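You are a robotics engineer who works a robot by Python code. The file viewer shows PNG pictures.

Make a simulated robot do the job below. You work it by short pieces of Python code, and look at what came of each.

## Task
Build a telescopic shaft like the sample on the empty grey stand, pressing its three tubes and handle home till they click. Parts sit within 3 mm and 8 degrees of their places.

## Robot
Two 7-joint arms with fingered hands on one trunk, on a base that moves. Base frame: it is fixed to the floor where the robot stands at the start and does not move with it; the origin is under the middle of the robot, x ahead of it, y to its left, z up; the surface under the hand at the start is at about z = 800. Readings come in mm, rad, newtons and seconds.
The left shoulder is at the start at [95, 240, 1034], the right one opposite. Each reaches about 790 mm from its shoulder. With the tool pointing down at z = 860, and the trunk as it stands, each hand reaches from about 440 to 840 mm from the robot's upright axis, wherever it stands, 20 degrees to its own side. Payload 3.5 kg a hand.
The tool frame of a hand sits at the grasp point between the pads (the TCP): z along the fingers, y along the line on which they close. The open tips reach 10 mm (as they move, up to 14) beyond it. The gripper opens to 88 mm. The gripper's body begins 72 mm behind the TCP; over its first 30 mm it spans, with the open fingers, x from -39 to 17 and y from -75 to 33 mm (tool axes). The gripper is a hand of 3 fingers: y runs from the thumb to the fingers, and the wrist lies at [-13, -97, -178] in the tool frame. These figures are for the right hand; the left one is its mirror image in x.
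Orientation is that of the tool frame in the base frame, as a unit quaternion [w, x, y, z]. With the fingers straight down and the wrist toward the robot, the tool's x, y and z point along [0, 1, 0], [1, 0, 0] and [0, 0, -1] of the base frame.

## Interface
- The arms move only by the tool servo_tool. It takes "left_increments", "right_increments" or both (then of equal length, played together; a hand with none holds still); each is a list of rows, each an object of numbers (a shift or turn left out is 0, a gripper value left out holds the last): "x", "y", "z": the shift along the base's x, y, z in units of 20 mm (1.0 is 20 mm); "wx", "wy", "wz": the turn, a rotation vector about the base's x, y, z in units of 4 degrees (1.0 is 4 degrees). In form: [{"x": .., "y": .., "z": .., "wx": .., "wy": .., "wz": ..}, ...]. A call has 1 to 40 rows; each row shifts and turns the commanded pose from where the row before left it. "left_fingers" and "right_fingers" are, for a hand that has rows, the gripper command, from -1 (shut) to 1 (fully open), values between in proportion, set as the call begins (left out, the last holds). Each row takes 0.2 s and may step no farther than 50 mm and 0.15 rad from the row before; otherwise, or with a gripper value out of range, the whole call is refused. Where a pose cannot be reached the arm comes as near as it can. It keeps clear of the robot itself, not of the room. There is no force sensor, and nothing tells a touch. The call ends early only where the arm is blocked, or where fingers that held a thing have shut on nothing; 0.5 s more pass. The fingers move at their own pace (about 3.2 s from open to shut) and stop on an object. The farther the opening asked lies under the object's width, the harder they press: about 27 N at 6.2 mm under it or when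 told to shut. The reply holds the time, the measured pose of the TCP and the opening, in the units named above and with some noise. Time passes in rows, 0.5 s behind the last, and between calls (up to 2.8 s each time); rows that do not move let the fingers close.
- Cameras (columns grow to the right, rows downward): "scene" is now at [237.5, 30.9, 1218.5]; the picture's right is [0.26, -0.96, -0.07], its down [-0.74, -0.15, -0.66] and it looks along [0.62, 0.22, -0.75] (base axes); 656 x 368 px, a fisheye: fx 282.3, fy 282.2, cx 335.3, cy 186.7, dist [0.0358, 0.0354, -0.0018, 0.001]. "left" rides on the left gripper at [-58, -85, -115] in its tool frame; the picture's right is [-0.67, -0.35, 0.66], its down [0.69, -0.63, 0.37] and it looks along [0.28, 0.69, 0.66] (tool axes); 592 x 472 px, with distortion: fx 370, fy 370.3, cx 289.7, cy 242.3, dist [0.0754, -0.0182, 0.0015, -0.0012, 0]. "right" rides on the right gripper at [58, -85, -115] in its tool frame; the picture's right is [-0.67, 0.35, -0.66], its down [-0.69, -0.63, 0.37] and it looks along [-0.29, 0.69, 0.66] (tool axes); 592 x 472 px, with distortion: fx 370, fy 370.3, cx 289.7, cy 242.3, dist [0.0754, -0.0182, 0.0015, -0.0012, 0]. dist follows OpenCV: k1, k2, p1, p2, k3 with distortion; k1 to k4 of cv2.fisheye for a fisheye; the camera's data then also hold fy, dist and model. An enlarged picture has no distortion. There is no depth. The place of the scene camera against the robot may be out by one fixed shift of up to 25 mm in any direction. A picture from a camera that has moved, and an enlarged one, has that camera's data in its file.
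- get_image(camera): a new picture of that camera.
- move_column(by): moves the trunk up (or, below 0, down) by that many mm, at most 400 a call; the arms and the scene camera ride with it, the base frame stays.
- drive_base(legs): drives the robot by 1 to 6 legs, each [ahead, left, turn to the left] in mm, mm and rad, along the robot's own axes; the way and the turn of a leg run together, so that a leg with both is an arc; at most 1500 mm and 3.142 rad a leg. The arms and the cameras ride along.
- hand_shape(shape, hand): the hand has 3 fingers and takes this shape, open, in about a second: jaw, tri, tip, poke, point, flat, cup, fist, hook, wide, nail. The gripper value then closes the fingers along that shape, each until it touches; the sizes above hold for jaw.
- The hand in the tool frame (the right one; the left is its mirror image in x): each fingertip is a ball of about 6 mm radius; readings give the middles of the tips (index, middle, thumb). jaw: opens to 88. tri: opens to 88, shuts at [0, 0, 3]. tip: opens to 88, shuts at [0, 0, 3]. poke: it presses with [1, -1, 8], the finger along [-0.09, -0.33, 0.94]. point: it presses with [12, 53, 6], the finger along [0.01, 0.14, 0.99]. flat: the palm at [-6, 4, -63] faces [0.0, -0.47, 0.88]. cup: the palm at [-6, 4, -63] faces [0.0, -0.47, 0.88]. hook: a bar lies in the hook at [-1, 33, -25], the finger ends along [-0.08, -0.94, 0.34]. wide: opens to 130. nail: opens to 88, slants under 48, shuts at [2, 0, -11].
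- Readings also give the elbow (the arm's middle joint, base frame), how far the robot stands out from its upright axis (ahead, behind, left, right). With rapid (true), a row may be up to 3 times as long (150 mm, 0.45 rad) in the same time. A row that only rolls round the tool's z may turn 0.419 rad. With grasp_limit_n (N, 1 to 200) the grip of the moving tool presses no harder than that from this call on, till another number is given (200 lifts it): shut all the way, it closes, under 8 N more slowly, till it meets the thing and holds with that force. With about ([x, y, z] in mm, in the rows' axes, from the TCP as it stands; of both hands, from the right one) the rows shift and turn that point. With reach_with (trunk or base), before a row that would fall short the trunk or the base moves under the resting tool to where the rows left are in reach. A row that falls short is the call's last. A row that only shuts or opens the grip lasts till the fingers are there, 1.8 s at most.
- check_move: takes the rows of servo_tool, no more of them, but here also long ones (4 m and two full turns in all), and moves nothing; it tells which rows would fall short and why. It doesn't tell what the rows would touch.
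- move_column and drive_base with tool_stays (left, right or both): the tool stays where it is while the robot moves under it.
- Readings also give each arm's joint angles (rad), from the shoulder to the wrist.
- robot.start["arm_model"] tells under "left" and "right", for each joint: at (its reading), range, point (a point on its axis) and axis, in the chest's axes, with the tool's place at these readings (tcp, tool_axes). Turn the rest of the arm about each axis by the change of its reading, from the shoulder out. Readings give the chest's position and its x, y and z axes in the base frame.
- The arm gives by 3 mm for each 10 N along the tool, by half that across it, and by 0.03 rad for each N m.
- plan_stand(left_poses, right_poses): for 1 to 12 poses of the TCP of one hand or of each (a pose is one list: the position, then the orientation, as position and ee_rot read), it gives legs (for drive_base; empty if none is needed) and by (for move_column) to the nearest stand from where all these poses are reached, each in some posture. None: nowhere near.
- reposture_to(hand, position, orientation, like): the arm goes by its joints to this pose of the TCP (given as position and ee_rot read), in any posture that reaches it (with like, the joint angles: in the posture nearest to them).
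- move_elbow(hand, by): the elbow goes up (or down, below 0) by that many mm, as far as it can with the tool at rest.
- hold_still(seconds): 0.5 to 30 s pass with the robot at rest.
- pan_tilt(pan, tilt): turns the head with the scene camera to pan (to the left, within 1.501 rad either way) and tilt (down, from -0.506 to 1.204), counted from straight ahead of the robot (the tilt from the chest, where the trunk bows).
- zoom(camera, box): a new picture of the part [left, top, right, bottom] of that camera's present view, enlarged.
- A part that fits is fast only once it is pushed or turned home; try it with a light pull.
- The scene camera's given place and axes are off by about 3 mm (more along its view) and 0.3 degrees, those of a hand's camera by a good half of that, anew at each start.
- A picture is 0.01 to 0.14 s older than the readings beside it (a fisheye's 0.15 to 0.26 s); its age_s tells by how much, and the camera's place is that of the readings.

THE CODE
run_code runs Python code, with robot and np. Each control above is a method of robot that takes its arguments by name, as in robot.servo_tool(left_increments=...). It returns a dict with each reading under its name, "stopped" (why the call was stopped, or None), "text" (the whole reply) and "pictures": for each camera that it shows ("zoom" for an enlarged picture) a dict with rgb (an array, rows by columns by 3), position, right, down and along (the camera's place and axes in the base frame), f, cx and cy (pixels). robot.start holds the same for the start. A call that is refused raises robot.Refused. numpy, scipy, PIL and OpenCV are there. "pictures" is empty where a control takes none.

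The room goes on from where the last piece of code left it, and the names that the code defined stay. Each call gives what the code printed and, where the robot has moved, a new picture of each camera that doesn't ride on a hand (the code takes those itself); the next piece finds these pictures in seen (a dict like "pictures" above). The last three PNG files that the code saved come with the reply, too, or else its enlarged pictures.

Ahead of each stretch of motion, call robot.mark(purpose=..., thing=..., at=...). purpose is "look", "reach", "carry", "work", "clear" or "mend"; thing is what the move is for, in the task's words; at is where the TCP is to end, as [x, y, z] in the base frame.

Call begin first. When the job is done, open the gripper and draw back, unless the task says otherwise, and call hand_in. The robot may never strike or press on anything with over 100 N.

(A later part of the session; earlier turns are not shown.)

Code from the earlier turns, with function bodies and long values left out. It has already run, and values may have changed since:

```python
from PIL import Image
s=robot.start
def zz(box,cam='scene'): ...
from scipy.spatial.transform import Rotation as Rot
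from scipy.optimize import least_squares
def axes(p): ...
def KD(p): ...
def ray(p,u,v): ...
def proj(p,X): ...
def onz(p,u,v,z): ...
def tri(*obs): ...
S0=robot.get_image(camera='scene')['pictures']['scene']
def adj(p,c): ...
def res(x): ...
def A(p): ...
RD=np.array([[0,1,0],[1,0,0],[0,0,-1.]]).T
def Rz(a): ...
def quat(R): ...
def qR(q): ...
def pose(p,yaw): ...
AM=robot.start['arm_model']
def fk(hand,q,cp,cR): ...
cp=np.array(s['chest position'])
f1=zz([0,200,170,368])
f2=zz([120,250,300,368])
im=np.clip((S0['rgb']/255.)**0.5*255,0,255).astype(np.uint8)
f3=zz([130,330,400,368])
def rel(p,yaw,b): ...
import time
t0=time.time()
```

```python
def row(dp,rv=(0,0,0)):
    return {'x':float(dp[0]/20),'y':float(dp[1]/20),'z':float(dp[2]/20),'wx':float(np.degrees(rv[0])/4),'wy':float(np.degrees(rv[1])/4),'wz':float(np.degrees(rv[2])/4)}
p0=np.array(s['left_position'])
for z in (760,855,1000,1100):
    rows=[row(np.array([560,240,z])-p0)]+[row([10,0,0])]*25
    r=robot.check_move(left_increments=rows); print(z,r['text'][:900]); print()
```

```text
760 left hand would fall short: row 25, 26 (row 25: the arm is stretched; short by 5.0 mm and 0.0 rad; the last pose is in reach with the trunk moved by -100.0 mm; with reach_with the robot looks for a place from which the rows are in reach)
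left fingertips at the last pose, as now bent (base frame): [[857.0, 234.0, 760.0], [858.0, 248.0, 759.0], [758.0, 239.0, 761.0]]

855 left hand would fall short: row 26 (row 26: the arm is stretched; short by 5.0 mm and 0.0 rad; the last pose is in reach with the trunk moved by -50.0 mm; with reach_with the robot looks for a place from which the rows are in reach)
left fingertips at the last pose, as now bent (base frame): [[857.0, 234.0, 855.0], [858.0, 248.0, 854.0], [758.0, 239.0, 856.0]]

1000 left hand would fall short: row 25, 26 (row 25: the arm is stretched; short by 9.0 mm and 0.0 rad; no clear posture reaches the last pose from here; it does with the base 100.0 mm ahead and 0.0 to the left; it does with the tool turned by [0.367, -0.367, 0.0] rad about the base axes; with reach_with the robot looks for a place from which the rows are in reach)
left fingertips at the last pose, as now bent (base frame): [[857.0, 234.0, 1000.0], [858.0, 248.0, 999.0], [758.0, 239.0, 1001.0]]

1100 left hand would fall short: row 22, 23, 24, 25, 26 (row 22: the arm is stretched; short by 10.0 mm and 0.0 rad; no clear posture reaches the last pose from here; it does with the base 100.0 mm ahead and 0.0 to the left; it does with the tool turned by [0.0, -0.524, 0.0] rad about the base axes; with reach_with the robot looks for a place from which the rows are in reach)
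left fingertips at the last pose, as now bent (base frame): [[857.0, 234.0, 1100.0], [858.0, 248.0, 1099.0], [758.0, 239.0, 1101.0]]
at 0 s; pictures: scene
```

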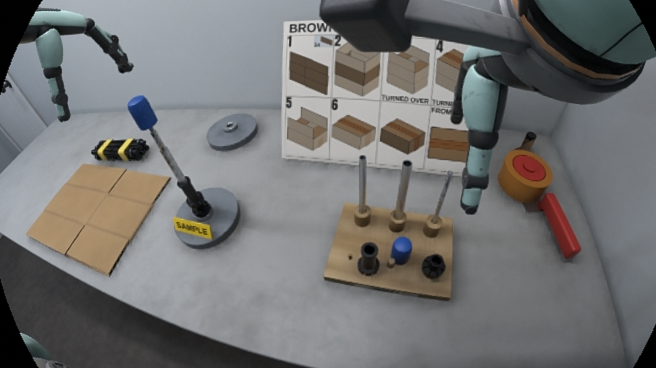

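```python
for ys,yt in ((45,0),(45,30),(60,30),(35,0)):
    P=[pose([429,-44,850],yt),pose([418,54,865],yt),pose([500,-36,955],yt),pose([500,82,1100],yt),pose([708,472,855],ys),pose([708,472,1175],ys)]
    r=robot.plan_stand(right_poses=P); print(ys,yt,r['text'])
for b in ((-12,250,30),(-12,300,30),(-12,250,45),(-12,300,45),(-12,350,30)):
    out=[]
    for p,y in (([429,-44,850],20),([418,54,865],20),([500,82,955],20),([708,472,855],45),([708,472,1175],45)):
        r=robot.plan_stand(right_poses=[rel(p,y,b)]); out.append((r['legs'],r['by']))
    print(b,out)
```

```text
45 0 legs: [[0.0, 300.0, 0.0], [0.0, 0.0, 1.047]]
by: 0.0
45 30 legs: [[0.0, 300.0, 0.0], [0.0, 0.0, 1.047]]
by: 100.0
60 30 legs: [[75.0, 150.0, 0.0], [0.0, 0.0, 1.571]]
by: 0.0
35 0 legs: [[0.0, 300.0, 0.0], [0.0, 0.0, 1.047]]
by: 0.0
(-12, 250, 30) [([], 0.0), ([[0.0, 75.0, 0.0]], 0.0), ([], 0.0), ([[75.0, 0.0, 0.0]], 0.0), ([[0.0, 0.0, 1.047]], 100.0)]
(-12, 300, 30) [([], 0.0), ([], 100.0), ([], 0.0), ([], -100.0), ([[0.0, 0.0, 0.524]], 100.0)]
(-12, 250, 45) [([], 0.0), ([], -100.0), ([], 0.0), ([], -100.0), ([[75.0, -75.0, 0.0]], 100.0)]
(-12, 300, 45) [([], 0.0), ([], -100.0), ([], 0.0), ([], 0.0), ([[75.0, -75.0, 0.0]], 0.0)]
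(-12, 350, 30) [([], 0.0), ([], 0.0), ([], 0.0), ([], -100.0), ([[0.0, 0.0, 0.524]], 100.0)]
at 0 s; pictures: scene
```

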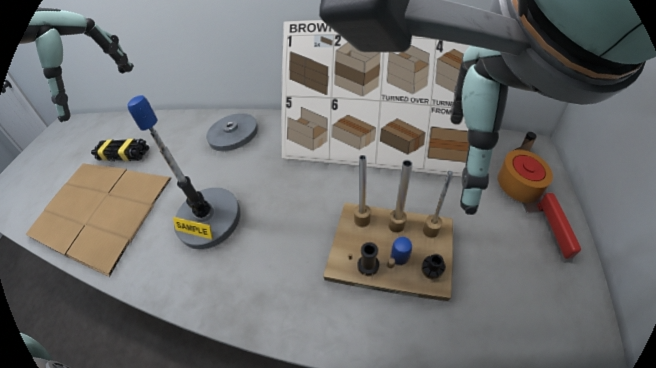

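```python
def relP(p,b,dz):
    q=Rz(-b[2])@(np.array(p,float)-[b[0],b[1],dz]); q[0]+=0.2*dz; return q
def chk(b,dz,wps):
    pc=np.array(s['right_position']);yc=0;rows=[]
    for p,y in wps:
        q=relP(p,b,dz);yy=y-b[2]
        n=2
        for i in range(n): rows.append(row((q-pc)/n,(0,0,np.radians(yy-yc)/n)))
        pc,yc=q,yy
    return robot.check_move(right_increments=rows)['text'][:600]
wps=[([404,-20,1083],0),([429,-44,950],25),([429,-44,850],25),([429,-44,1020],25),([708,472,920],45),([708,472,855],45),([504,22,1020],30),([504,22,950],30),([504,22,1130],30),([708,472,1180],45),([708,472,1000],45),([418,54,1000],30),([418,54,860],30),([447,12,850],30)]
for b,dz in (((-12,320,45),100),((-12,320,45),0),((-12,330,35),100),((-12,300,55),100)):
    print(b,dz,chk(b,dz,wps))
def ik(hand,p,R,q0,cp,cR,ez=None):
    rg=np.array(AM[hand]['range'])
    def f(q):
        t,T,pts=fk(hand,q,cp,cR)
        r=np.r_[t-p,200*Rot.from_matrix(T@R.T).as_rotvec(),0.5*(q-q0)]
        return r if ez is None else np.r_[r,0.1*(pts[3][2]-ez)]
    so=least_squares(f,np.clip(q0,rg[:,0]+1e-3,rg[:,1]-1e-3),bounds=(rg[:,0],rg[:,1]))
    return so.x,np.linalg.norm(so.fun[:6]),fk(hand,so.x,cp,cR)[2]
b=(-12,320,45);cpn=Rz(b[2])@(cp+[-20,0,100])+[b[0],b[1],0];cRn=Rz(b[2])@Rot.from_euler('y',0.2).as_matrix()
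q=np.array(s['right_joint angles'])
for p,y in wps:
    q,e,pts=ik('right',np.array(p,float),Rz(y)@RD,q,cpn,cRn); print(p,y,q,round(e,2),'elbow',pts[3])
```

```text
(-12, 320, 45) 100 right hand would fall short: row 1, 2, 3, 4, 5, 6, 7, 8, 9, 10, 14, 15, 16, 17, 18, 19, 20, 21, 22, 23, 24, 25, 26, 27, 28 (row 1: the arm would meet the robot's body; short by 293.0 mm and 0.367 rad; another posture of the arm reaches the last pose; with reach_with the robot looks for a place from which the rows are in reach)
right fingertips at the last pose, as now bent (base frame): [[174.0, -551.0, 749.0], [172.0, -565.0, 748.0], [77.0, -530.0, 750.0]]
(-12, 320, 45) 0 right hand would fall short: row 1, 2, 3, 4, 5, 6, 7, 8, 9, 10, 13, 14, 15, 16, 17, 18, 19, 20, 21, 22, 24, 25, 26, 27, 28 (row 1: the arm would meet the robot's body; short by 296.0 mm and 0.367 rad; another posture of the arm reaches the last pose; with reach_with the robot looks for a place from which the rows are in reach)
right fingertips at the last pose, as now bent (base frame): [[154.0, -551.0, 849.0], [152.0, -565.0, 848.0], [57.0, -530.0, 850.0]]
(-12, 330, 35) 100 right hand would fall short: row 1, 2, 3, 4, 5, 6, 7, 8, 9, 14, 15, 16, 17, 18, 19, 20, 21, 22, 24, 25, 26, 27, 28 (row 1: the arm would meet the robot's body; short by 267.0 mm and 0.297 rad; another posture of the arm reaches the last pose; with reach_with the robot looks for a place from which the rows are in reach)
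right fingertips at the last pose, as now bent (base frame): [[262.0, -524.0, 749.0], [262.0, -538.0, 748.0], [163.0, -520.0, 750.0]]
(-12, 300, 55) 100 right hand would fall short: row 1, 2, 3, 4, 5, 6, 7, 8, 9, 10, 14, 15, 16, 17, 18, 19, 20, 21, 24, 25, 26, 27, 28 (row 1: the arm would meet the robot's body; short by 313.0 mm and 0.471 rad; another posture of the arm reaches the last pose; with reach_with the robot looks for a place from which the rows are in reach)
right fingertips at the last pose, as now bent (base frame): [[93.0, -558.0, 749.0], [88.0, -571.0, 748.0], [1.0, -521.0, 750.0]]
[404, -20, 1083] 0 [ 1.84  2.57 -1.37  2.51 -2.67  2.52 -3.  ] 175.61 elbow [ 285.98  -64.83 1224.93]
[429, -44, 950] 25 [ 0.33  2.57 -2.12  2.15 -1.65 -1.07 -2.31] 0.01 elbow [ 328.71   53.98 1372.  ]
[429, -44, 850] 25 [ 0.44  2.22 -2.23  2.07 -1.32 -1.12 -2.61] 0.0 elbow [ 382.91    9.56 1292.42]
[429, -44, 1020] 25 [-0.47  2.57 -1.84  2.15 -1.19 -1.79 -1.99] 0.01 elbow [ 417.91  139.42 1345.6 ]
[708, 472, 920] 45 [-1.1   2.57  0.72  1.32 -1.19  0.38 -2.9 ] 0.02 elbow [ 481.63  213.44 1245.99]
[708, 472, 855] 45 [-1.15  2.57  0.65  1.43 -1.71  0.17 -2.27] 29.88 elbow [ 484.89  210.81 1235.81]
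[504, 22, 1020] 30 [-1.15  0.77  1.32  2.42 -2.24  1.21 -3.  ] 78.48 elbow [ 159.84 -108.32 1140.46]
[504, 22, 950] 30 [-1.15  0.77  1.06  2.36 -2.34  1.01 -3.  ] 63.33 elbow [ 160.07 -107.96 1133.05]
[504, 22, 1130] 30 [-1.15  0.83  1.72  2.38 -2.06  1.45 -3.  ] 99.72 elbow [ 172.97 -109.73 1157.61]
[708, 472, 1180] 45 [-0.66  2.4   0.95  1.3  -1.56  1.09 -3.  ] 30.46 elbow [ 449.97  160.73 1310.28]
[708, 472, 1000] 45 [-1.05  2.43  0.97  1.33 -1.42  0.71 -2.98] 0.0 elbow [ 477.82  177.74 1258.15]
[418, 54, 1000] 30 [-1.15  0.74  1.32  2.51 -2.17  1.35 -3.  ] 86.78 elbow [ 149.73 -106.79 1136.49]
[418, 54, 860] 30 [-1.15  0.6   0.69  2.48 -2.61  0.89 -3.  ] 46.85 elbow [ 110.22  -94.7  1105.22]
[447, 12, 850] 30 [-1.15  0.66  0.69  2.31 -2.53  0.75 -3.  ] 54.82 elbow [ 125.4   -99.63 1111.03]
at 0 s; pictures: scene
```

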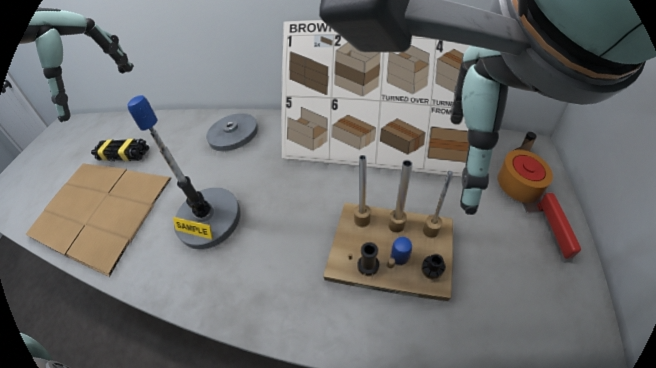

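```python
def chk(hand,b,dz,wps,n=3):
    pc=np.array(s[hand+'_position']);yc=0;rows=[]
    for p,y in wps:
        q=relP(p,b,dz);yy=y-b[2]
        for i in range(n): rows.append(row((q-pc)/n,(0,0,np.radians(yy-yc)/n)))
        pc,yc=q,yy
    return robot.check_move(**{hand+'_increments':rows})['text'].split('\n')[0][:500]
def wl(yt,ys): return [([429,-44,1020],yt),([429,-44,850],yt),([429,-44,1020],yt),([708,472,920],ys),([708,472,855],ys),([499,-36,1020],yt),([499,-36,950],yt),([499,-36,1130],yt),([708,472,1180],ys),([708,472,1000],ys),([418,54,1000],yt),([418,54,860],yt)]
for b,dz in (((-12,200,-25),100),((-12,200,-25),200),((-12,150,-30),150),((-12,200,-10),100),((-12,150,-45),150)):
    print(b,dz,chk('left',b,dz,wl(-45,10)))
def sim(hand,b,dz,wps,q,verbose=True):
    cpn=Rz(b[2])@(cp+[-0.2*dz,0,dz])+[b[0],b[1],0];cRn=Rz(b[2])@Rot.from_euler('y',0.28-0.0008*dz).as_matrix()
    pc,T,_=fk(hand,q,cpn,cRn);yc=b[2]
    for p,y in wps:
        p=np.array(p,float);n=int(np.linalg.norm(p-pc)/25)+1;md=1e9;me=0
        for i in range(1,n+1):
            q,e,pts=ik(hand,pc+(p-pc)*i/n,Rz(yc+(y-yc)*i/n)@RD,q,cpn,cRn);me=max(me,e)
            md=min(md,clear(pts))
        pc,yc=p,y
        print(p,y,q,round(me,1),'elbow',pts[3].round(),'clear',round(md))
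def clear(pts):
    P=np.vstack([np.linspace(pts[1],pts[3],15),np.linspace(pts[3],pts[5],15)])
    Q=np.c_[np.full(30,448),np.full(30,385),np.minimum(P[:,2],1085)]
    return np.linalg.norm(P-Q,axis=1).min()
sim('left',(-12,200,-25),200,wl(-45,10),np.array(s['left_joint angles']))
```

```text
(-12, 200, -25) 100 left hand would fall short: row 3, 4, 5, 8, 9, 10 (row 3: the arm would meet the other arm; short by 39.0 mm and 0.035 rad; another posture of the arm reaches the last pose; with reach_with the robot looks for a place from which the rows are in reach)
(-12, 200, -25) 200 every row is in reach
(-12, 150, -30) 150 every row is in reach
(-12, 200, -10) 100 left hand would fall short: row 3, 4, 5, 6, 7, 8, 9, 10, 18, 19, 20, 21, 22, 23, 24, 25, 33 (row 3: the arm would meet the other arm; short by 178.0 mm and 0.192 rad; another posture of the arm reaches the last pose; with reach_with the robot looks for a place from which the rows are in reach)
(-12, 150, -45) 150 left hand would fall short: row 33, 34 (row 33: joint 1, 4 at its end (1 is at the shoulder); short by 139.0 mm and 0.262 rad; another posture of the arm reaches the last pose; with reach_with the robot looks for a place from which the rows are in reach)
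[ 429.  -44. 1020.] -45 [-1.15  2.57  1.21  2.16  0.98 -0.58  1.71] 160.4 elbow [ 390.  474. 1368.] clear 219
[429. -44. 850.] -45 [-1.15  2.57  0.93  2.19  0.47 -0.44  2.04] 252.3 elbow [ 392.  479. 1361.] clear 155
[ 429.  -44. 1020.] -45 [-1.15  2.57  1.21  2.16  0.98 -0.58  1.71] 237.0 elbow [ 390.  474. 1368.] clear 163
[708. 472. 920.] 10 [-1.15  2.57  0.27  1.46  0.9  -0.24  2.16] 146.0 elbow [ 391.  494. 1351.] clear 97
[708. 472. 855.] 10 [-1.15  2.57  0.23  1.55  0.51 -0.28  2.58] 99.9 elbow [ 390.  496. 1351.] clear 139
[ 499.  -36. 1020.] -45 [-1.15  2.57  1.17  2.03  1.01 -0.5   1.58] 158.4 elbow [ 391.  475. 1367.] clear 86
[499. -36. 950.] -45 [-1.15  2.57  1.05  2.06  0.77 -0.44  1.76] 191.9 elbow [ 391.  477. 1364.] clear 182
[ 499.  -36. 1130.] -45 [-1.15  2.57  1.4   1.97  1.37 -0.67  1.35] 180.3 elbow [ 389.  472. 1372.] clear 191
[ 708.  472. 1180.] 10 [-1.15  2.2   1.21  1.28  1.88 -1.2   1.11] 107.0 elbow [ 343.  574. 1361.] clear 260
[ 708.  472. 1000.] 10 [-1.15  2.51  0.45  1.31  1.77 -0.39  1.24] 0.0 elbow [ 386.  506. 1352.] clear 196
[ 418.   54. 1000.] -45 [-1.15  2.57  1.11  2.23  0.93 -0.66  1.78] 91.8 elbow [ 391.  476. 1365.] clear 116
[418.  54. 860.] -45 [-1.15  2.57  0.83  2.23  0.41 -0.49  2.09] 176.7 elbow [ 392.  481. 1359.] clear 134
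at 0 s; pictures: scene
```

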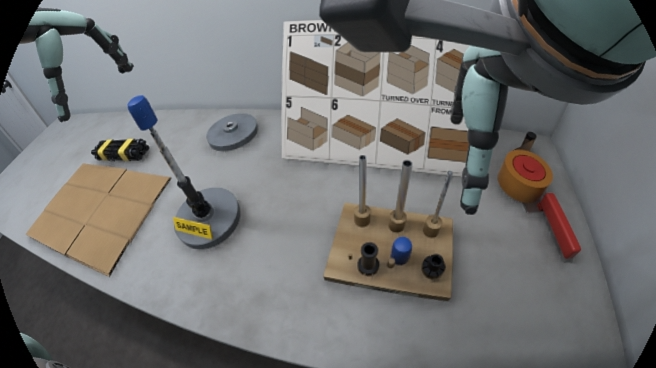

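```python
def swclear(S,p,yaw,sw=(-45,-30,-15,0,15,30,60),hand='left'):
    W=np.array(p)+Rz(yaw)@RD@np.array([13,-97,-178.])
    d=np.linalg.norm(W-S);u=(W-S)/d;L1,L2=315,287
    if d>L1+L2: return d,np.zeros(len(sw))
    a=(L1**2-L2**2+d*d)/(2*d);r=np.sqrt(L1**2-a*a)
    h=np.cross([0,0,1],u);h/=np.linalg.norm(h);v=np.cross(u,h)
    out=[]
    for w in np.radians(sw):
        E=S+a*u+r*(np.cos(w)*h+np.sin(w)*v)
        out.append(clear(np.array([S,S,S,E,E,W])))
    return d,np.array(out)
for b,dz in (((-12,200,-25),200),((-12,200,-25),280),((-12,220,-25),280),((-12,170,-25),260),((-12,200,-15),240)):
    S=Rz(b[2])@np.array([95-0.2*dz,235,1034+dz])+[b[0],b[1],0];print(b,dz,S)
    for p,y in (([429,-44,850],-25),([418,54,865],-25),([501,82,955],-25),([501,82,1100],-25),([600,280,1100],-25),([708,472,855],-25),([708,472,975],-25),([708,472,1175],-25)):
        d,c=swclear(S,p,y);print('   ',p,round(d),c.round())
```

```text
(-12, 200, -25) 200 [ 137.16  389.74 1234.  ]
    [429, -44, 850] 481 [144. 121. 113. 126. 160. 201. 274.]
    [418, 54, 865] 395 [114.  72.  38.  51. 107. 163. 250.]
    [501, 82, 955] 393 [ 74.  43.  43.  87. 135. 176. 235.]
    [501, 82, 1100] 382 [ 43.  59. 116. 175. 227. 267. 312.]
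    [600, 280, 1100] 387 [102. 138. 168. 191. 205. 211. 212.]
    [708, 472, 855] 545 [149. 161. 170. 175. 177. 176. 168.]
    [708, 472, 975] 513 [166. 183. 196. 206. 212. 216. 218.]
    [708, 472, 1175] 521 [217. 248. 273. 292. 306. 316. 325.]
(-12, 200, -25) 280 [ 122.66  396.5  1314.  ]
    [429, -44, 850] 531 [176. 157. 154. 168. 196. 230. 299.]
    [418, 54, 865] 450 [145. 107.  84. 100. 139. 184. 257.]
    [501, 82, 955] 435 [103.  80.  89. 121. 158. 193. 242.]
    [501, 82, 1100] 397 [ 83. 106. 156. 207. 252. 286. 317.]
    [600, 280, 1100] 402 [127. 157. 182. 200. 210. 212. 212.]
    [708, 472, 855] 590 [124. 132. 138. 142. 145. 146. 142.]
    [708, 472, 975] 543 [165. 182. 195. 205. 212. 217. 219.]
    [708, 472, 1175] 520 [244. 276. 301. 320. 332. 340. 347.]
(-12, 220, -25) 280 [ 122.66  416.5  1314.  ]
    [429, -44, 850] 546 [181. 165. 162. 174. 198. 228. 291.]
    [418, 54, 865] 463 [142. 106.  86. 102. 140. 182. 254.]
    [501, 82, 955] 447 [ 99.  79.  90. 121. 158. 192. 240.]
    [501, 82, 1100] 410 [ 85. 109. 157. 207. 251. 284. 316.]
    [600, 280, 1100] 405 [129. 158. 183. 201. 210. 212. 212.]
    [708, 472, 855] 586 [134. 143. 149. 154. 157. 157. 153.]
    [708, 472, 975] 539 [172. 188. 201. 210. 217. 221. 222.]
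    [708, 472, 1175] 516 [250. 281. 306. 324. 336. 343. 348.]
(-12, 170, -25) 260 [ 126.29  364.81 1294.  ]
    [429, -44, 850] 496 [164. 139. 132. 150. 185. 227. 304.]
    [418, 54, 865] 416 [144. 102.  71.  85. 130. 180. 260.]
    [501, 82, 955] 405 [103.  74.  78. 112. 153. 191. 243.]
    [501, 82, 1100] 372 [ 70.  91. 144. 200. 248. 284. 317.]
    [600, 280, 1100] 393 [118. 150. 177. 197. 209. 212. 212.]
    [708, 472, 855] 586 [116. 125. 132. 137. 140. 141. 137.]
    [708, 472, 975] 543 [153. 171. 185. 197. 204. 210. 213.]
    [708, 472, 1175] 528 [228. 261. 287. 308. 323. 332. 341.]
(-12, 200, -15) 240 [  94.22  414.83 1274.  ]
    [429, -44, 850] 538 [189. 168. 159. 166. 187. 218. 286.]
    [418, 54, 865] 454 [155. 120.  92.  95. 128. 171. 248.]
    [501, 82, 955] 451 [109.  84.  86. 113. 148. 183. 234.]
    [501, 82, 1100] 429 [ 89. 104. 147. 195. 239. 275. 313.]
    [600, 280, 1100] 431 [122. 151. 176. 195. 207. 212. 212.]
    [708, 472, 855] 594 [126. 132. 136. 139. 141. 140. 135.]
    [708, 472, 975] 556 [164. 179. 190. 199. 205. 209. 210.]
    [708, 472, 1175] 548 [239. 266. 288. 306. 318. 327. 334.]
at 0 s; pictures: none, as the robot has not moved
```

```python
def show(r):
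    global last
    last=r
    print('t',r['time_s'],'stopped',r['stopped'])
    for k in ('left_position','left_ee_rot','left_grip_width','left_joint angles','left_elbow','right_position','right_elbow','chest position','robot x, y, heading'): print(' ',k,r.get(k))
robot.mark(purpose='reach',thing='black hub',at=[429,-44,852])
r=robot.move_column(by=250); show(r); print(r['text'])
S1=robot.get_image(camera='scene')['pictures']['scene'];L1=robot.get_image(camera='left')['pictures']['left'];R1=robot.get_image(camera='right')['pictures']['right']
S1['cam']='s';L1['cam']='l';R1['cam']='r'
Image.fromarray(np.hstack([L1['rgb'],R1['rgb']])).save('h.png')
print({k:v for k,v in S1.items() if k!='rgb'})
```

```text
t 3.6 stopped None
  left_position [396.2, 366.6, 1383.6]
  left_ee_rot [0.0, 0.707, 0.707, 0.0]
  left_grip_width 87.6
  left_joint angles [0.115, 2.213, 0.316, 1.829, 2.412, -1.367, 0.857]
  left_elbow [35.4, 475.9, 1496.3]
  right_position [406.1, -19.8, 1332.1]
  right_elbow [242.2, -310.5, 1533.5]
  chest position [-22.7, 1.7, 1305.5]
  robot x, y, heading [2.0, 0.0, -0.005]
time_s: 3.6
left_position: [396.2, 366.6, 1383.6]
left_ee_rot: [0.0, 0.707, 0.707, 0.0]
left_grip_width: 87.6
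left_shape: jaw
left_fingertips: [[-5.5, 49.3, 1.8], [9.1, 50.8, 3.4], [-0.5, -50.9, 1.0]]
left_joint angles: [0.115, 2.213, 0.316, 1.829, 2.412, -1.367, 0.857]
left_elbow: [35.4, 475.9, 1496.3]
right_position: [406.1, -19.8, 1332.1]
right_ee_rot: [0.002, 0.707, 0.707, -0.003]
right_grip_width: 87.7
right_shape: jaw
right_fingertips: [[5.1, 48.6, 1.9], [-9.7, 49.7, 2.7], [0.0, -50.3, 0.5]]
right_joint angles: [2.25, 0.869, -1.546, 1.934, -2.007, 1.632, -2.086]
right_elbow: [242.2, -310.5, 1533.5]
trunk travel left (down, up): [-380.0, 75.0]
robot x, y, heading: [2.0, 0.0, -0.005]
stands out: [469.0, 239.0, 554.0, 371.0]
chest position: [-22.7, 1.7, 1305.5]
chest axes: [[0.9998, 0.0, -0.018], [0.0, 1.0, -0.0012], [0.018, 0.0012, 0.9998]]
head pan, tilt: [0.271, 0.579]
{'position': array([ 106.8,   31.2, 1521.2]), 'right': array([ 0.27, -0.96, -0.  ]), 'down': array([-0.54, -0.15, -0.83]), 'along': array([ 0.8 ,  0.22, -0.56]), 'f': 282.3, 'cx': 335.3, 'cy': 186.7, 'fy': 282.2, 'dist': array([ 0.04,  0.04, -0.  ,  0.  ]), 'model': 'fisheye', 'age_s': 0.201, 'cam': 's'}
at 4 s; pictures: scene, h.png
```

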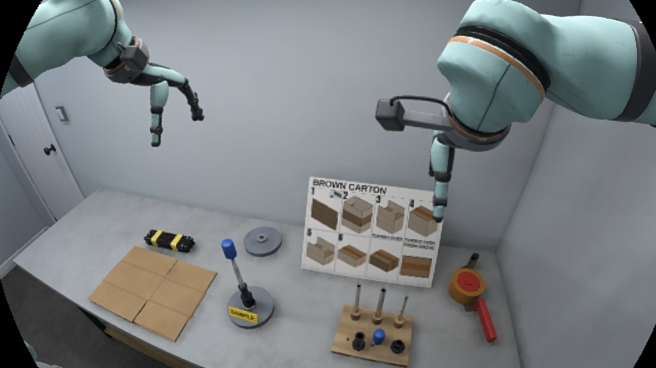

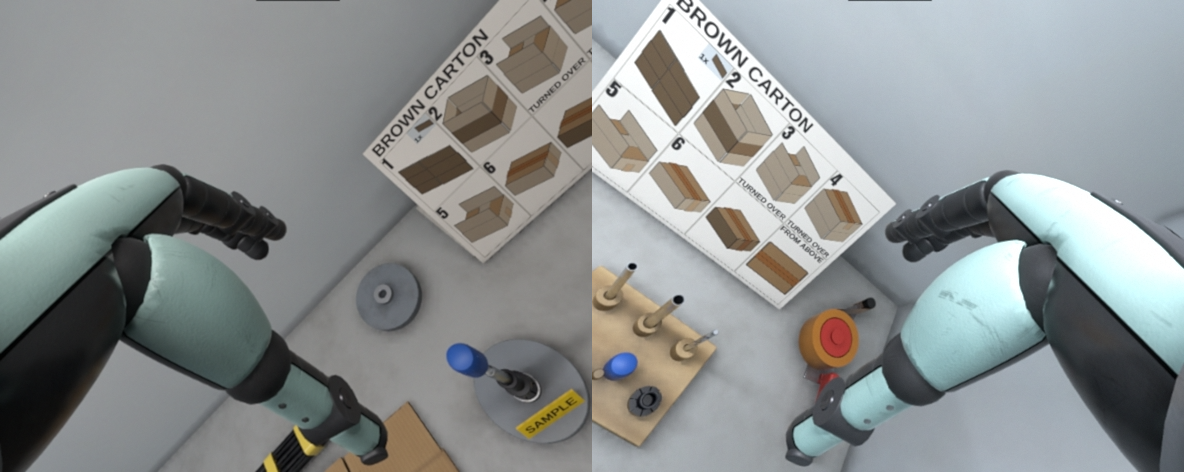

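```python
def zat(cam,X,half,base=None):
    """zoom on the world point X"""
    key=cam[0]
    if base is None:
        base=robot.get_image(camera=cam)['pictures'][cam]; base['cam']=key
    u,v=proj(A(base),X)[0];H,W=base['rgb'].shape[:2]
    hv=half if cam=='scene' else half*0.8
    u=np.clip(u,half,W-half);v=np.clip(v,hv,H-hv)
    r=robot.zoom(camera=cam,box=[int(round(u-half)),int(round(v-hv)),int(round(u+half)),int(round(v+hv))])
    p=r['pictures']['zoom'];p['cam']=key;p['pose']=POSE
    return p
POSE=1
g1=zz([40,290,330,368]);g1['cam']='s'
Image.fromarray(np.clip((g1['rgb']/255.)**0.6*255,0,255).astype(np.uint8)).save('g1.png')
s1_tray=zat('scene',[460,20,890],50,S1);s1_st=zat('scene',[708,472,830],30,S1);s1_sa=zat('scene',[448,385,960],50,S1);s1_po=zat('scene',[680,180,870],45,S1)
l1_st=zat('left',[708,472,830],50,L1);l1_sa=zat('left',[448,385,960],65,L1);l1_po=zat('left',[680,180,870],85,L1)
r1_t=zat('right',[500,22,920],80,R1);r1_h=zat('right',[435,-20,850],55,R1);r1_po=zat('right',[680,180,870],85,R1)
Image.fromarray(np.hstack([s1_tray['rgb'],s1_sa['rgb']])).save('g2.png')
Image.fromarray(np.vstack([np.hstack([l1_st['rgb'],l1_sa['rgb']]),np.hstack([r1_t['rgb'],r1_h['rgb']])])).save('g3.png')
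```

```text
at 4 s; pictures: g1.png, g2.png, g3.png
```

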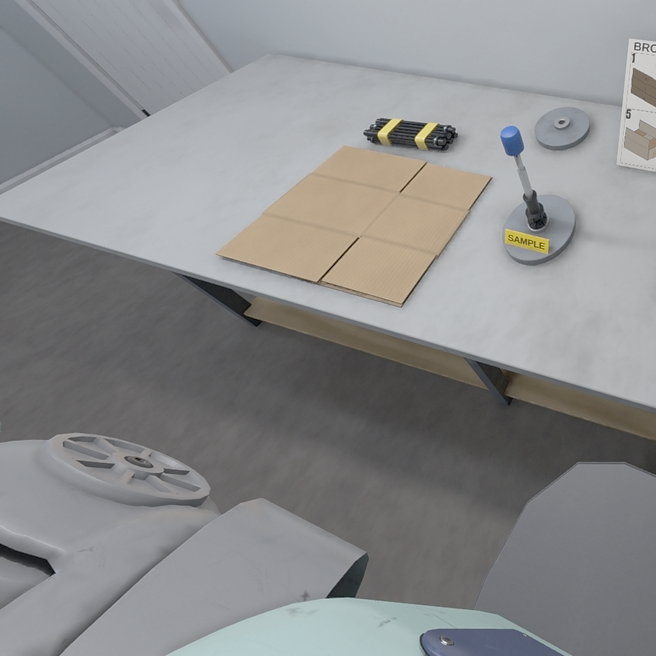

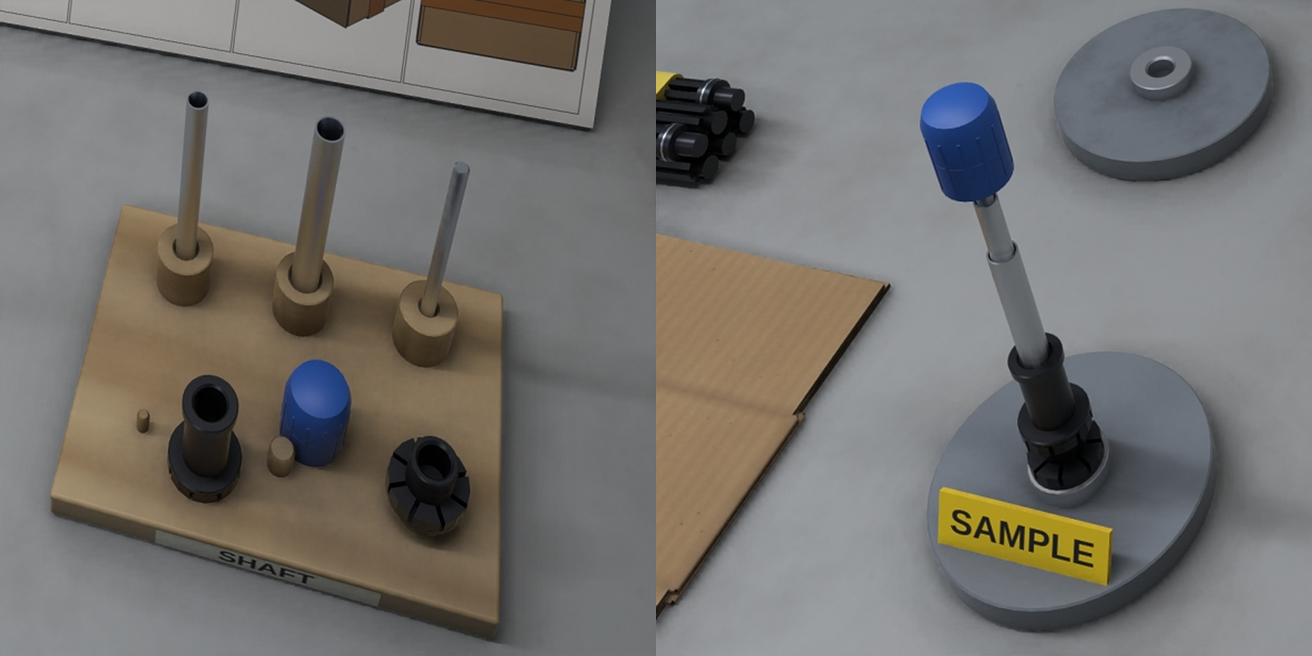

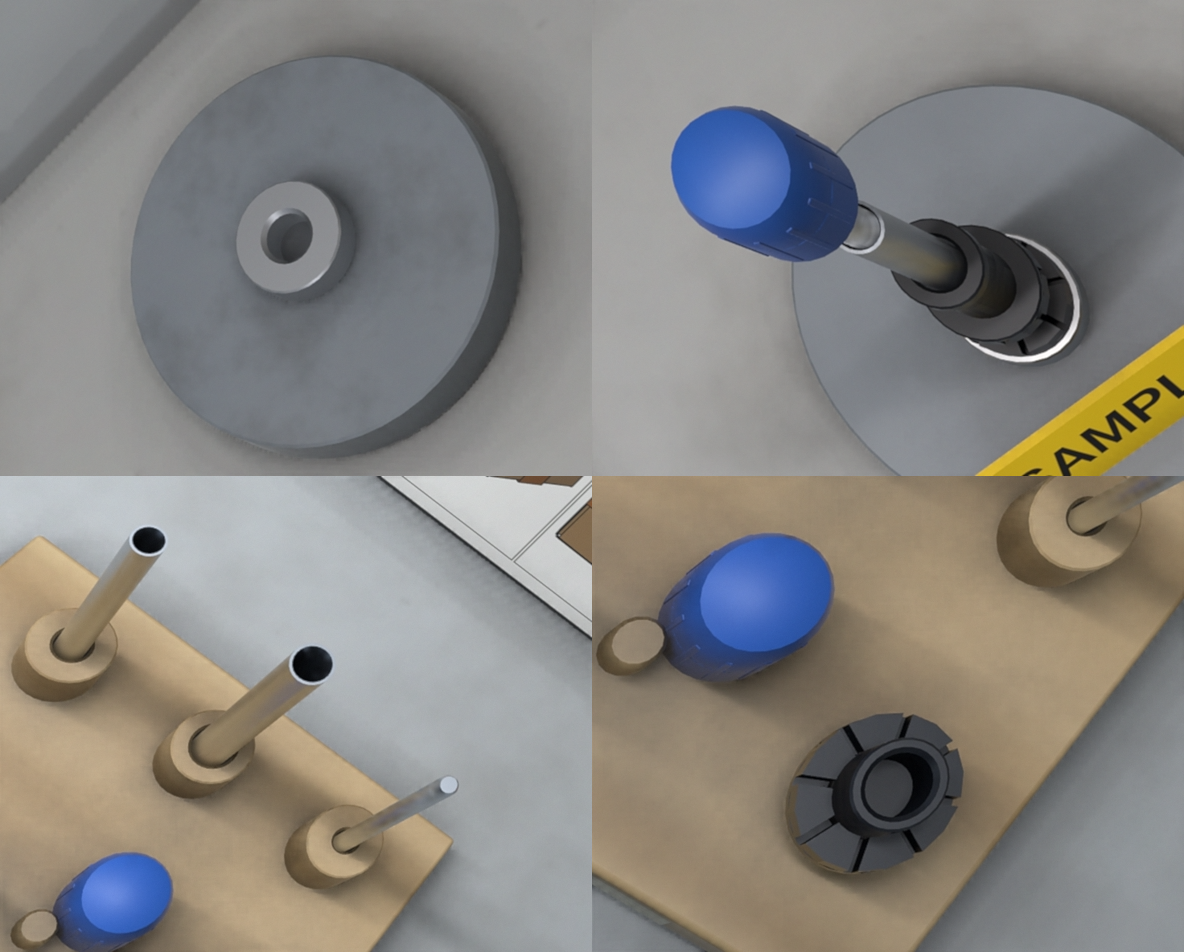

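```python
print('leg',onz(A(g1),508,405,0),onz(A(g1),256,326,0),'edge',onz(A(g1),470,354,800),onz(A(g1),655,406,800))
for z in (0,100,200,300): print(z,onz(A(g1),577,463,z),onz(A(g1),625,463,z),onz(A(f3),415,425,z),onz(A(f3),483,419,z),onz(A(f3),500,395,z))
cp1=np.array(r['chest position']);cR1=np.array(r['chest axes']).T
print(fk('left',r['left_joint angles'],cp1,cR1))
for b in ((-12,200,-25),(10,200,-25),(20,210,-25),(20,200,-30),(30,220,-20)):
    S=Rz(b[2])@np.array([17,235,1306])+[b[0],b[1],0];print(b,S)
    for p,y in (([429,-44,850],-30),([418,54,865],-30),([501,82,955],-30),([708,472,855],-15),([708,472,975],-15),([708,472,1175],-15)):
        d,c=swclear(S,p,y);print('   ',p,round(d),c.round())
```

```text
leg [308.74 578.86   0.  ] [ 249.99 1548.42    0.  ] edge [235.04 384.54 800.  ] [255.45  85.56 800.  ]
0 [255.73 322.89   0.  ] [291.83 195.07   0.  ] [147.15 281.67   0.  ] [186.33 167.86   0.  ] [225.16 148.03   0.  ]
100 [245.44 303.58 100.  ] [279.19 184.1  100.  ] [153.8  260.93 100.  ] [189.8  156.38 100.  ] [225.46 138.16 100.  ]
200 [235.15 284.26 200.  ] [266.54 173.14 200.  ] [160.46 240.18 200.  ] [193.26 144.91 200.  ] [225.77 128.3  200.  ]
300 [224.86 264.95 300.  ] [253.89 162.17 300.  ] [167.12 219.44 300.  ] [196.73 133.43 300.  ] [226.07 118.44 300.  ]
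(array([ 392.32,  365.88, 1386.64]), array([[-0.  ,  1.  ,  0.01],
       [ 1.  ,  0.  ,  0.  ],
       [ 0.  ,  0.01, -1.  ]]), array([[  13.61,  173.4 , 1305.34],
       [  15.83,  240.76, 1305.42],
       [  13.21,  313.19, 1359.4 ],
       [  33.28,  475.83, 1495.05],
       [ 120.93,  458.65, 1530.08],
       [ 294.52,  377.99, 1563.9 ],
       [ 327.8 ,  378.13, 1520.18]]))
(-12, 200, -25) [ 102.72  405.8  1306.  ]
    [429, -44, 850] 540 [186. 166. 159. 170. 193. 224. 291.]
    [418, 54, 865] 459 [155. 121.  97. 104. 135. 176. 246.]
    [501, 82, 955] 450 [109.  89.  94. 121. 154. 186. 233.]
    [708, 472, 855] 592 [115. 122. 127. 131. 133. 133. 129.]
    [708, 472, 975] 547 [156. 171. 183. 193. 199. 203. 205.]
    [708, 472, 1175] 527 [240. 269. 293. 311. 323. 331. 337.]
(10, 200, -25) [ 124.72  405.8  1306.  ]
    [429, -44, 850] 530 [168. 148. 143. 158. 185. 220. 289.]
    [418, 54, 865] 448 [139. 102.  78.  92. 131. 175. 248.]
    [501, 82, 955] 435 [ 95.  74.  84. 115. 153. 187. 234.]
    [708, 472, 855] 573 [130. 139. 147. 152. 155. 155. 150.]
    [708, 472, 975] 526 [160. 177. 190. 199. 205. 209. 211.]
    [708, 472, 1175] 506 [239. 272. 297. 316. 328. 335. 340.]
(20, 210, -25) [ 134.72  415.8  1306.  ]
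    [429, -44, 850] 533 [163. 143. 141. 156. 184. 218. 285.]
    [418, 54, 865] 450 [130.  93.  70.  89. 131. 175. 248.]
    [501, 82, 955] 434 [ 87.  66.  80. 114. 152. 187. 234.]
    [708, 472, 855] 563 [138. 149. 157. 162. 165. 166. 160.]
    [708, 472, 975] 515 [165. 182. 194. 203. 210. 213. 215.]
    [708, 472, 1175] 494 [243. 276. 302. 320. 331. 337. 340.]
(20, 200, -30) [ 152.22  395.02 1306.  ]
    [429, -44, 850] 511 [146. 126. 125. 147. 182. 221. 290.]
    [418, 54, 865] 429 [119.  78.  55.  84. 132. 180. 253.]
    [501, 82, 955] 409 [ 80.  55.  73. 113. 154. 190. 237.]
    [708, 472, 855] 552 [135. 148. 157. 163. 167. 168. 164.]
    [708, 472, 975] 503 [161. 179. 193. 203. 210. 213. 216.]
    [708, 472, 1175] 482 [237. 272. 300. 319. 331. 337. 341.]
(30, 220, -20) [ 126.35  435.01 1306.  ]
    [429, -44, 850] 551 [175. 158. 156. 167. 189. 218. 278.]
    [418, 54, 865] 467 [135. 100.  79.  95. 132. 173. 243.]
    [501, 82, 955] 452 [ 90.  72.  84. 116. 152. 185. 231.]
    [708, 472, 855] 567 [142. 152. 159. 164. 166. 167. 161.]
    [708, 472, 975] 520 [169. 185. 197. 205. 211. 214. 215.]
    [708, 472, 1175] 499 [248. 280. 304. 321. 332. 337. 340.]
at 4 s; pictures: none, as the robot has not moved
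```

```python
th=np.radians(-25)+0.005
V=np.array([[np.sin(th)/th,-(1-np.cos(th))/th],[(1-np.cos(th))/th,np.sin(th)/th]])
al=np.linalg.solve(V,[7,205]);print(al)
robot.mark(purpose='reach',thing='black hub',at=[429,-44,852])
r=robot.drive_base(legs=[[float(al[0]),float(al[1]),float(th)]]);show(r);print(r['left_ee_rot'],r['right_ee_rot'],r['stands out'],r['right_joint angles'])
def snap():
    global S,L,R_
    S=robot.get_image(camera='scene')['pictures']['scene'];L=robot.get_image(camera='left')['pictures']['left'];R_=robot.get_image(camera='right')['pictures']['right']
    for p,c in((S,'s'),(L,'l'),(R_,'r')):p['cam']=c;p['pose']=POSE
    Image.fromarray(np.hstack([L['rgb'],R_['rgb']])).save('h.png')
POSE=2;snap()
```

```text
[-37.32 203.32]
t 5.9 stopped None
  left_position [520.1, 377.0, 1383.8]
  left_ee_rot [0.002, 0.842, 0.54, 0.0]
  left_grip_width 87.6
  left_joint angles [0.117, 2.213, 0.316, 1.829, 2.414, -1.368, 0.857]
  left_elbow [237.3, 623.0, 1495.5]
  right_position [366.5, 20.2, 1332.5]
  right_elbow [98.5, -180.3, 1537.8]
  chest position [-13.1, 218.2, 1305.2]
  robot x, y, heading [2.1, 202.9, -0.426]
[0.002, 0.842, 0.54, 0.0] [0.001, 0.842, 0.54, -0.004] [469.0, 256.0, 557.0, 368.0] [2.25, 0.873, -1.545, 1.934, -2.005, 1.632, -2.086]
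at 6 s; pictures: scene, h.png
```

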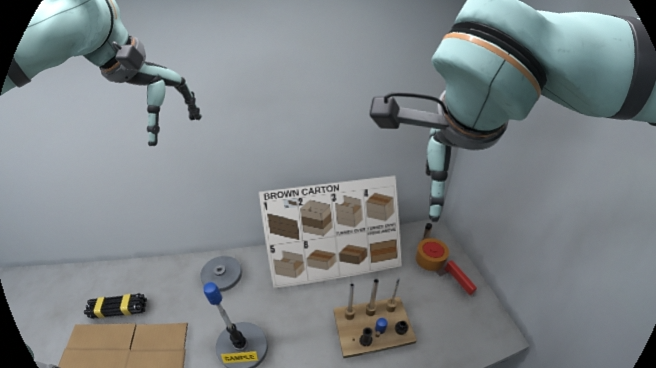

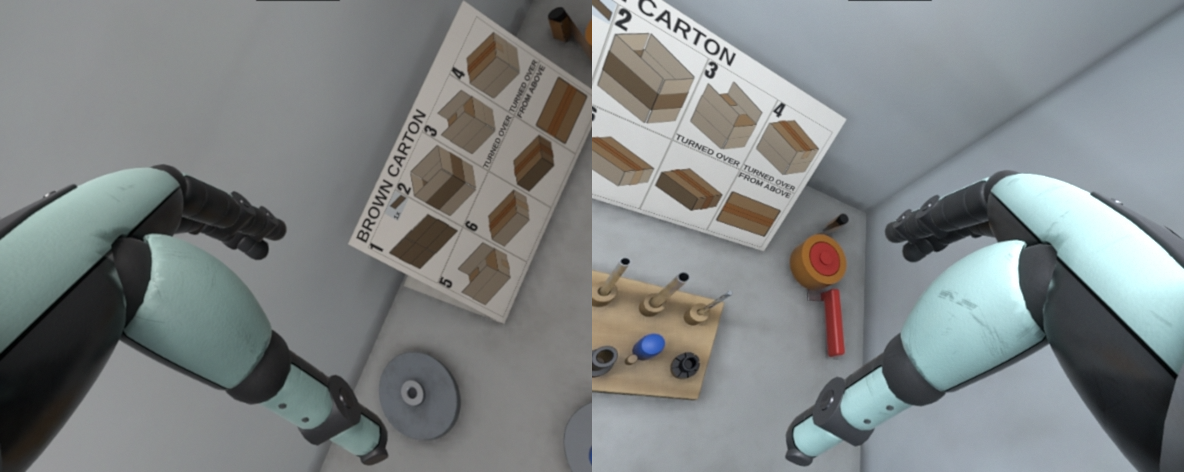

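```python
S2,L2,R2=S,L,R_
s2_tray=zat('scene',[460,20,890],50,S2);s2_st=zat('scene',[708,472,830],30,S2);s2_sa=zat('scene',[448,385,960],45,S2);s2_po=zat('scene',[680,180,870],45,S2)
l2_st=zat('left',[708,472,830],55,L2);l2_po=zat('left',[680,180,870],85,L2)
r2_t=zat('right',[500,22,920],80,R2);r2_h=zat('right',[430,10,850],60,R2)
Image.fromarray(np.hstack([s2_tray['rgb'],s2_sa['rgb']])).save('g1.png')
Image.fromarray(np.hstack([s1_po['rgb'],s2_po['rgb']])).save('g2.png')
Image.fromarray(np.vstack([np.hstack([l2_st['rgb'],l2_po['rgb']]),np.hstack([r2_t['rgb'],r2_h['rgb']])])).save('g3.png')
```

```text
at 6 s; pictures: g1.png, g2.png, g3.png
```

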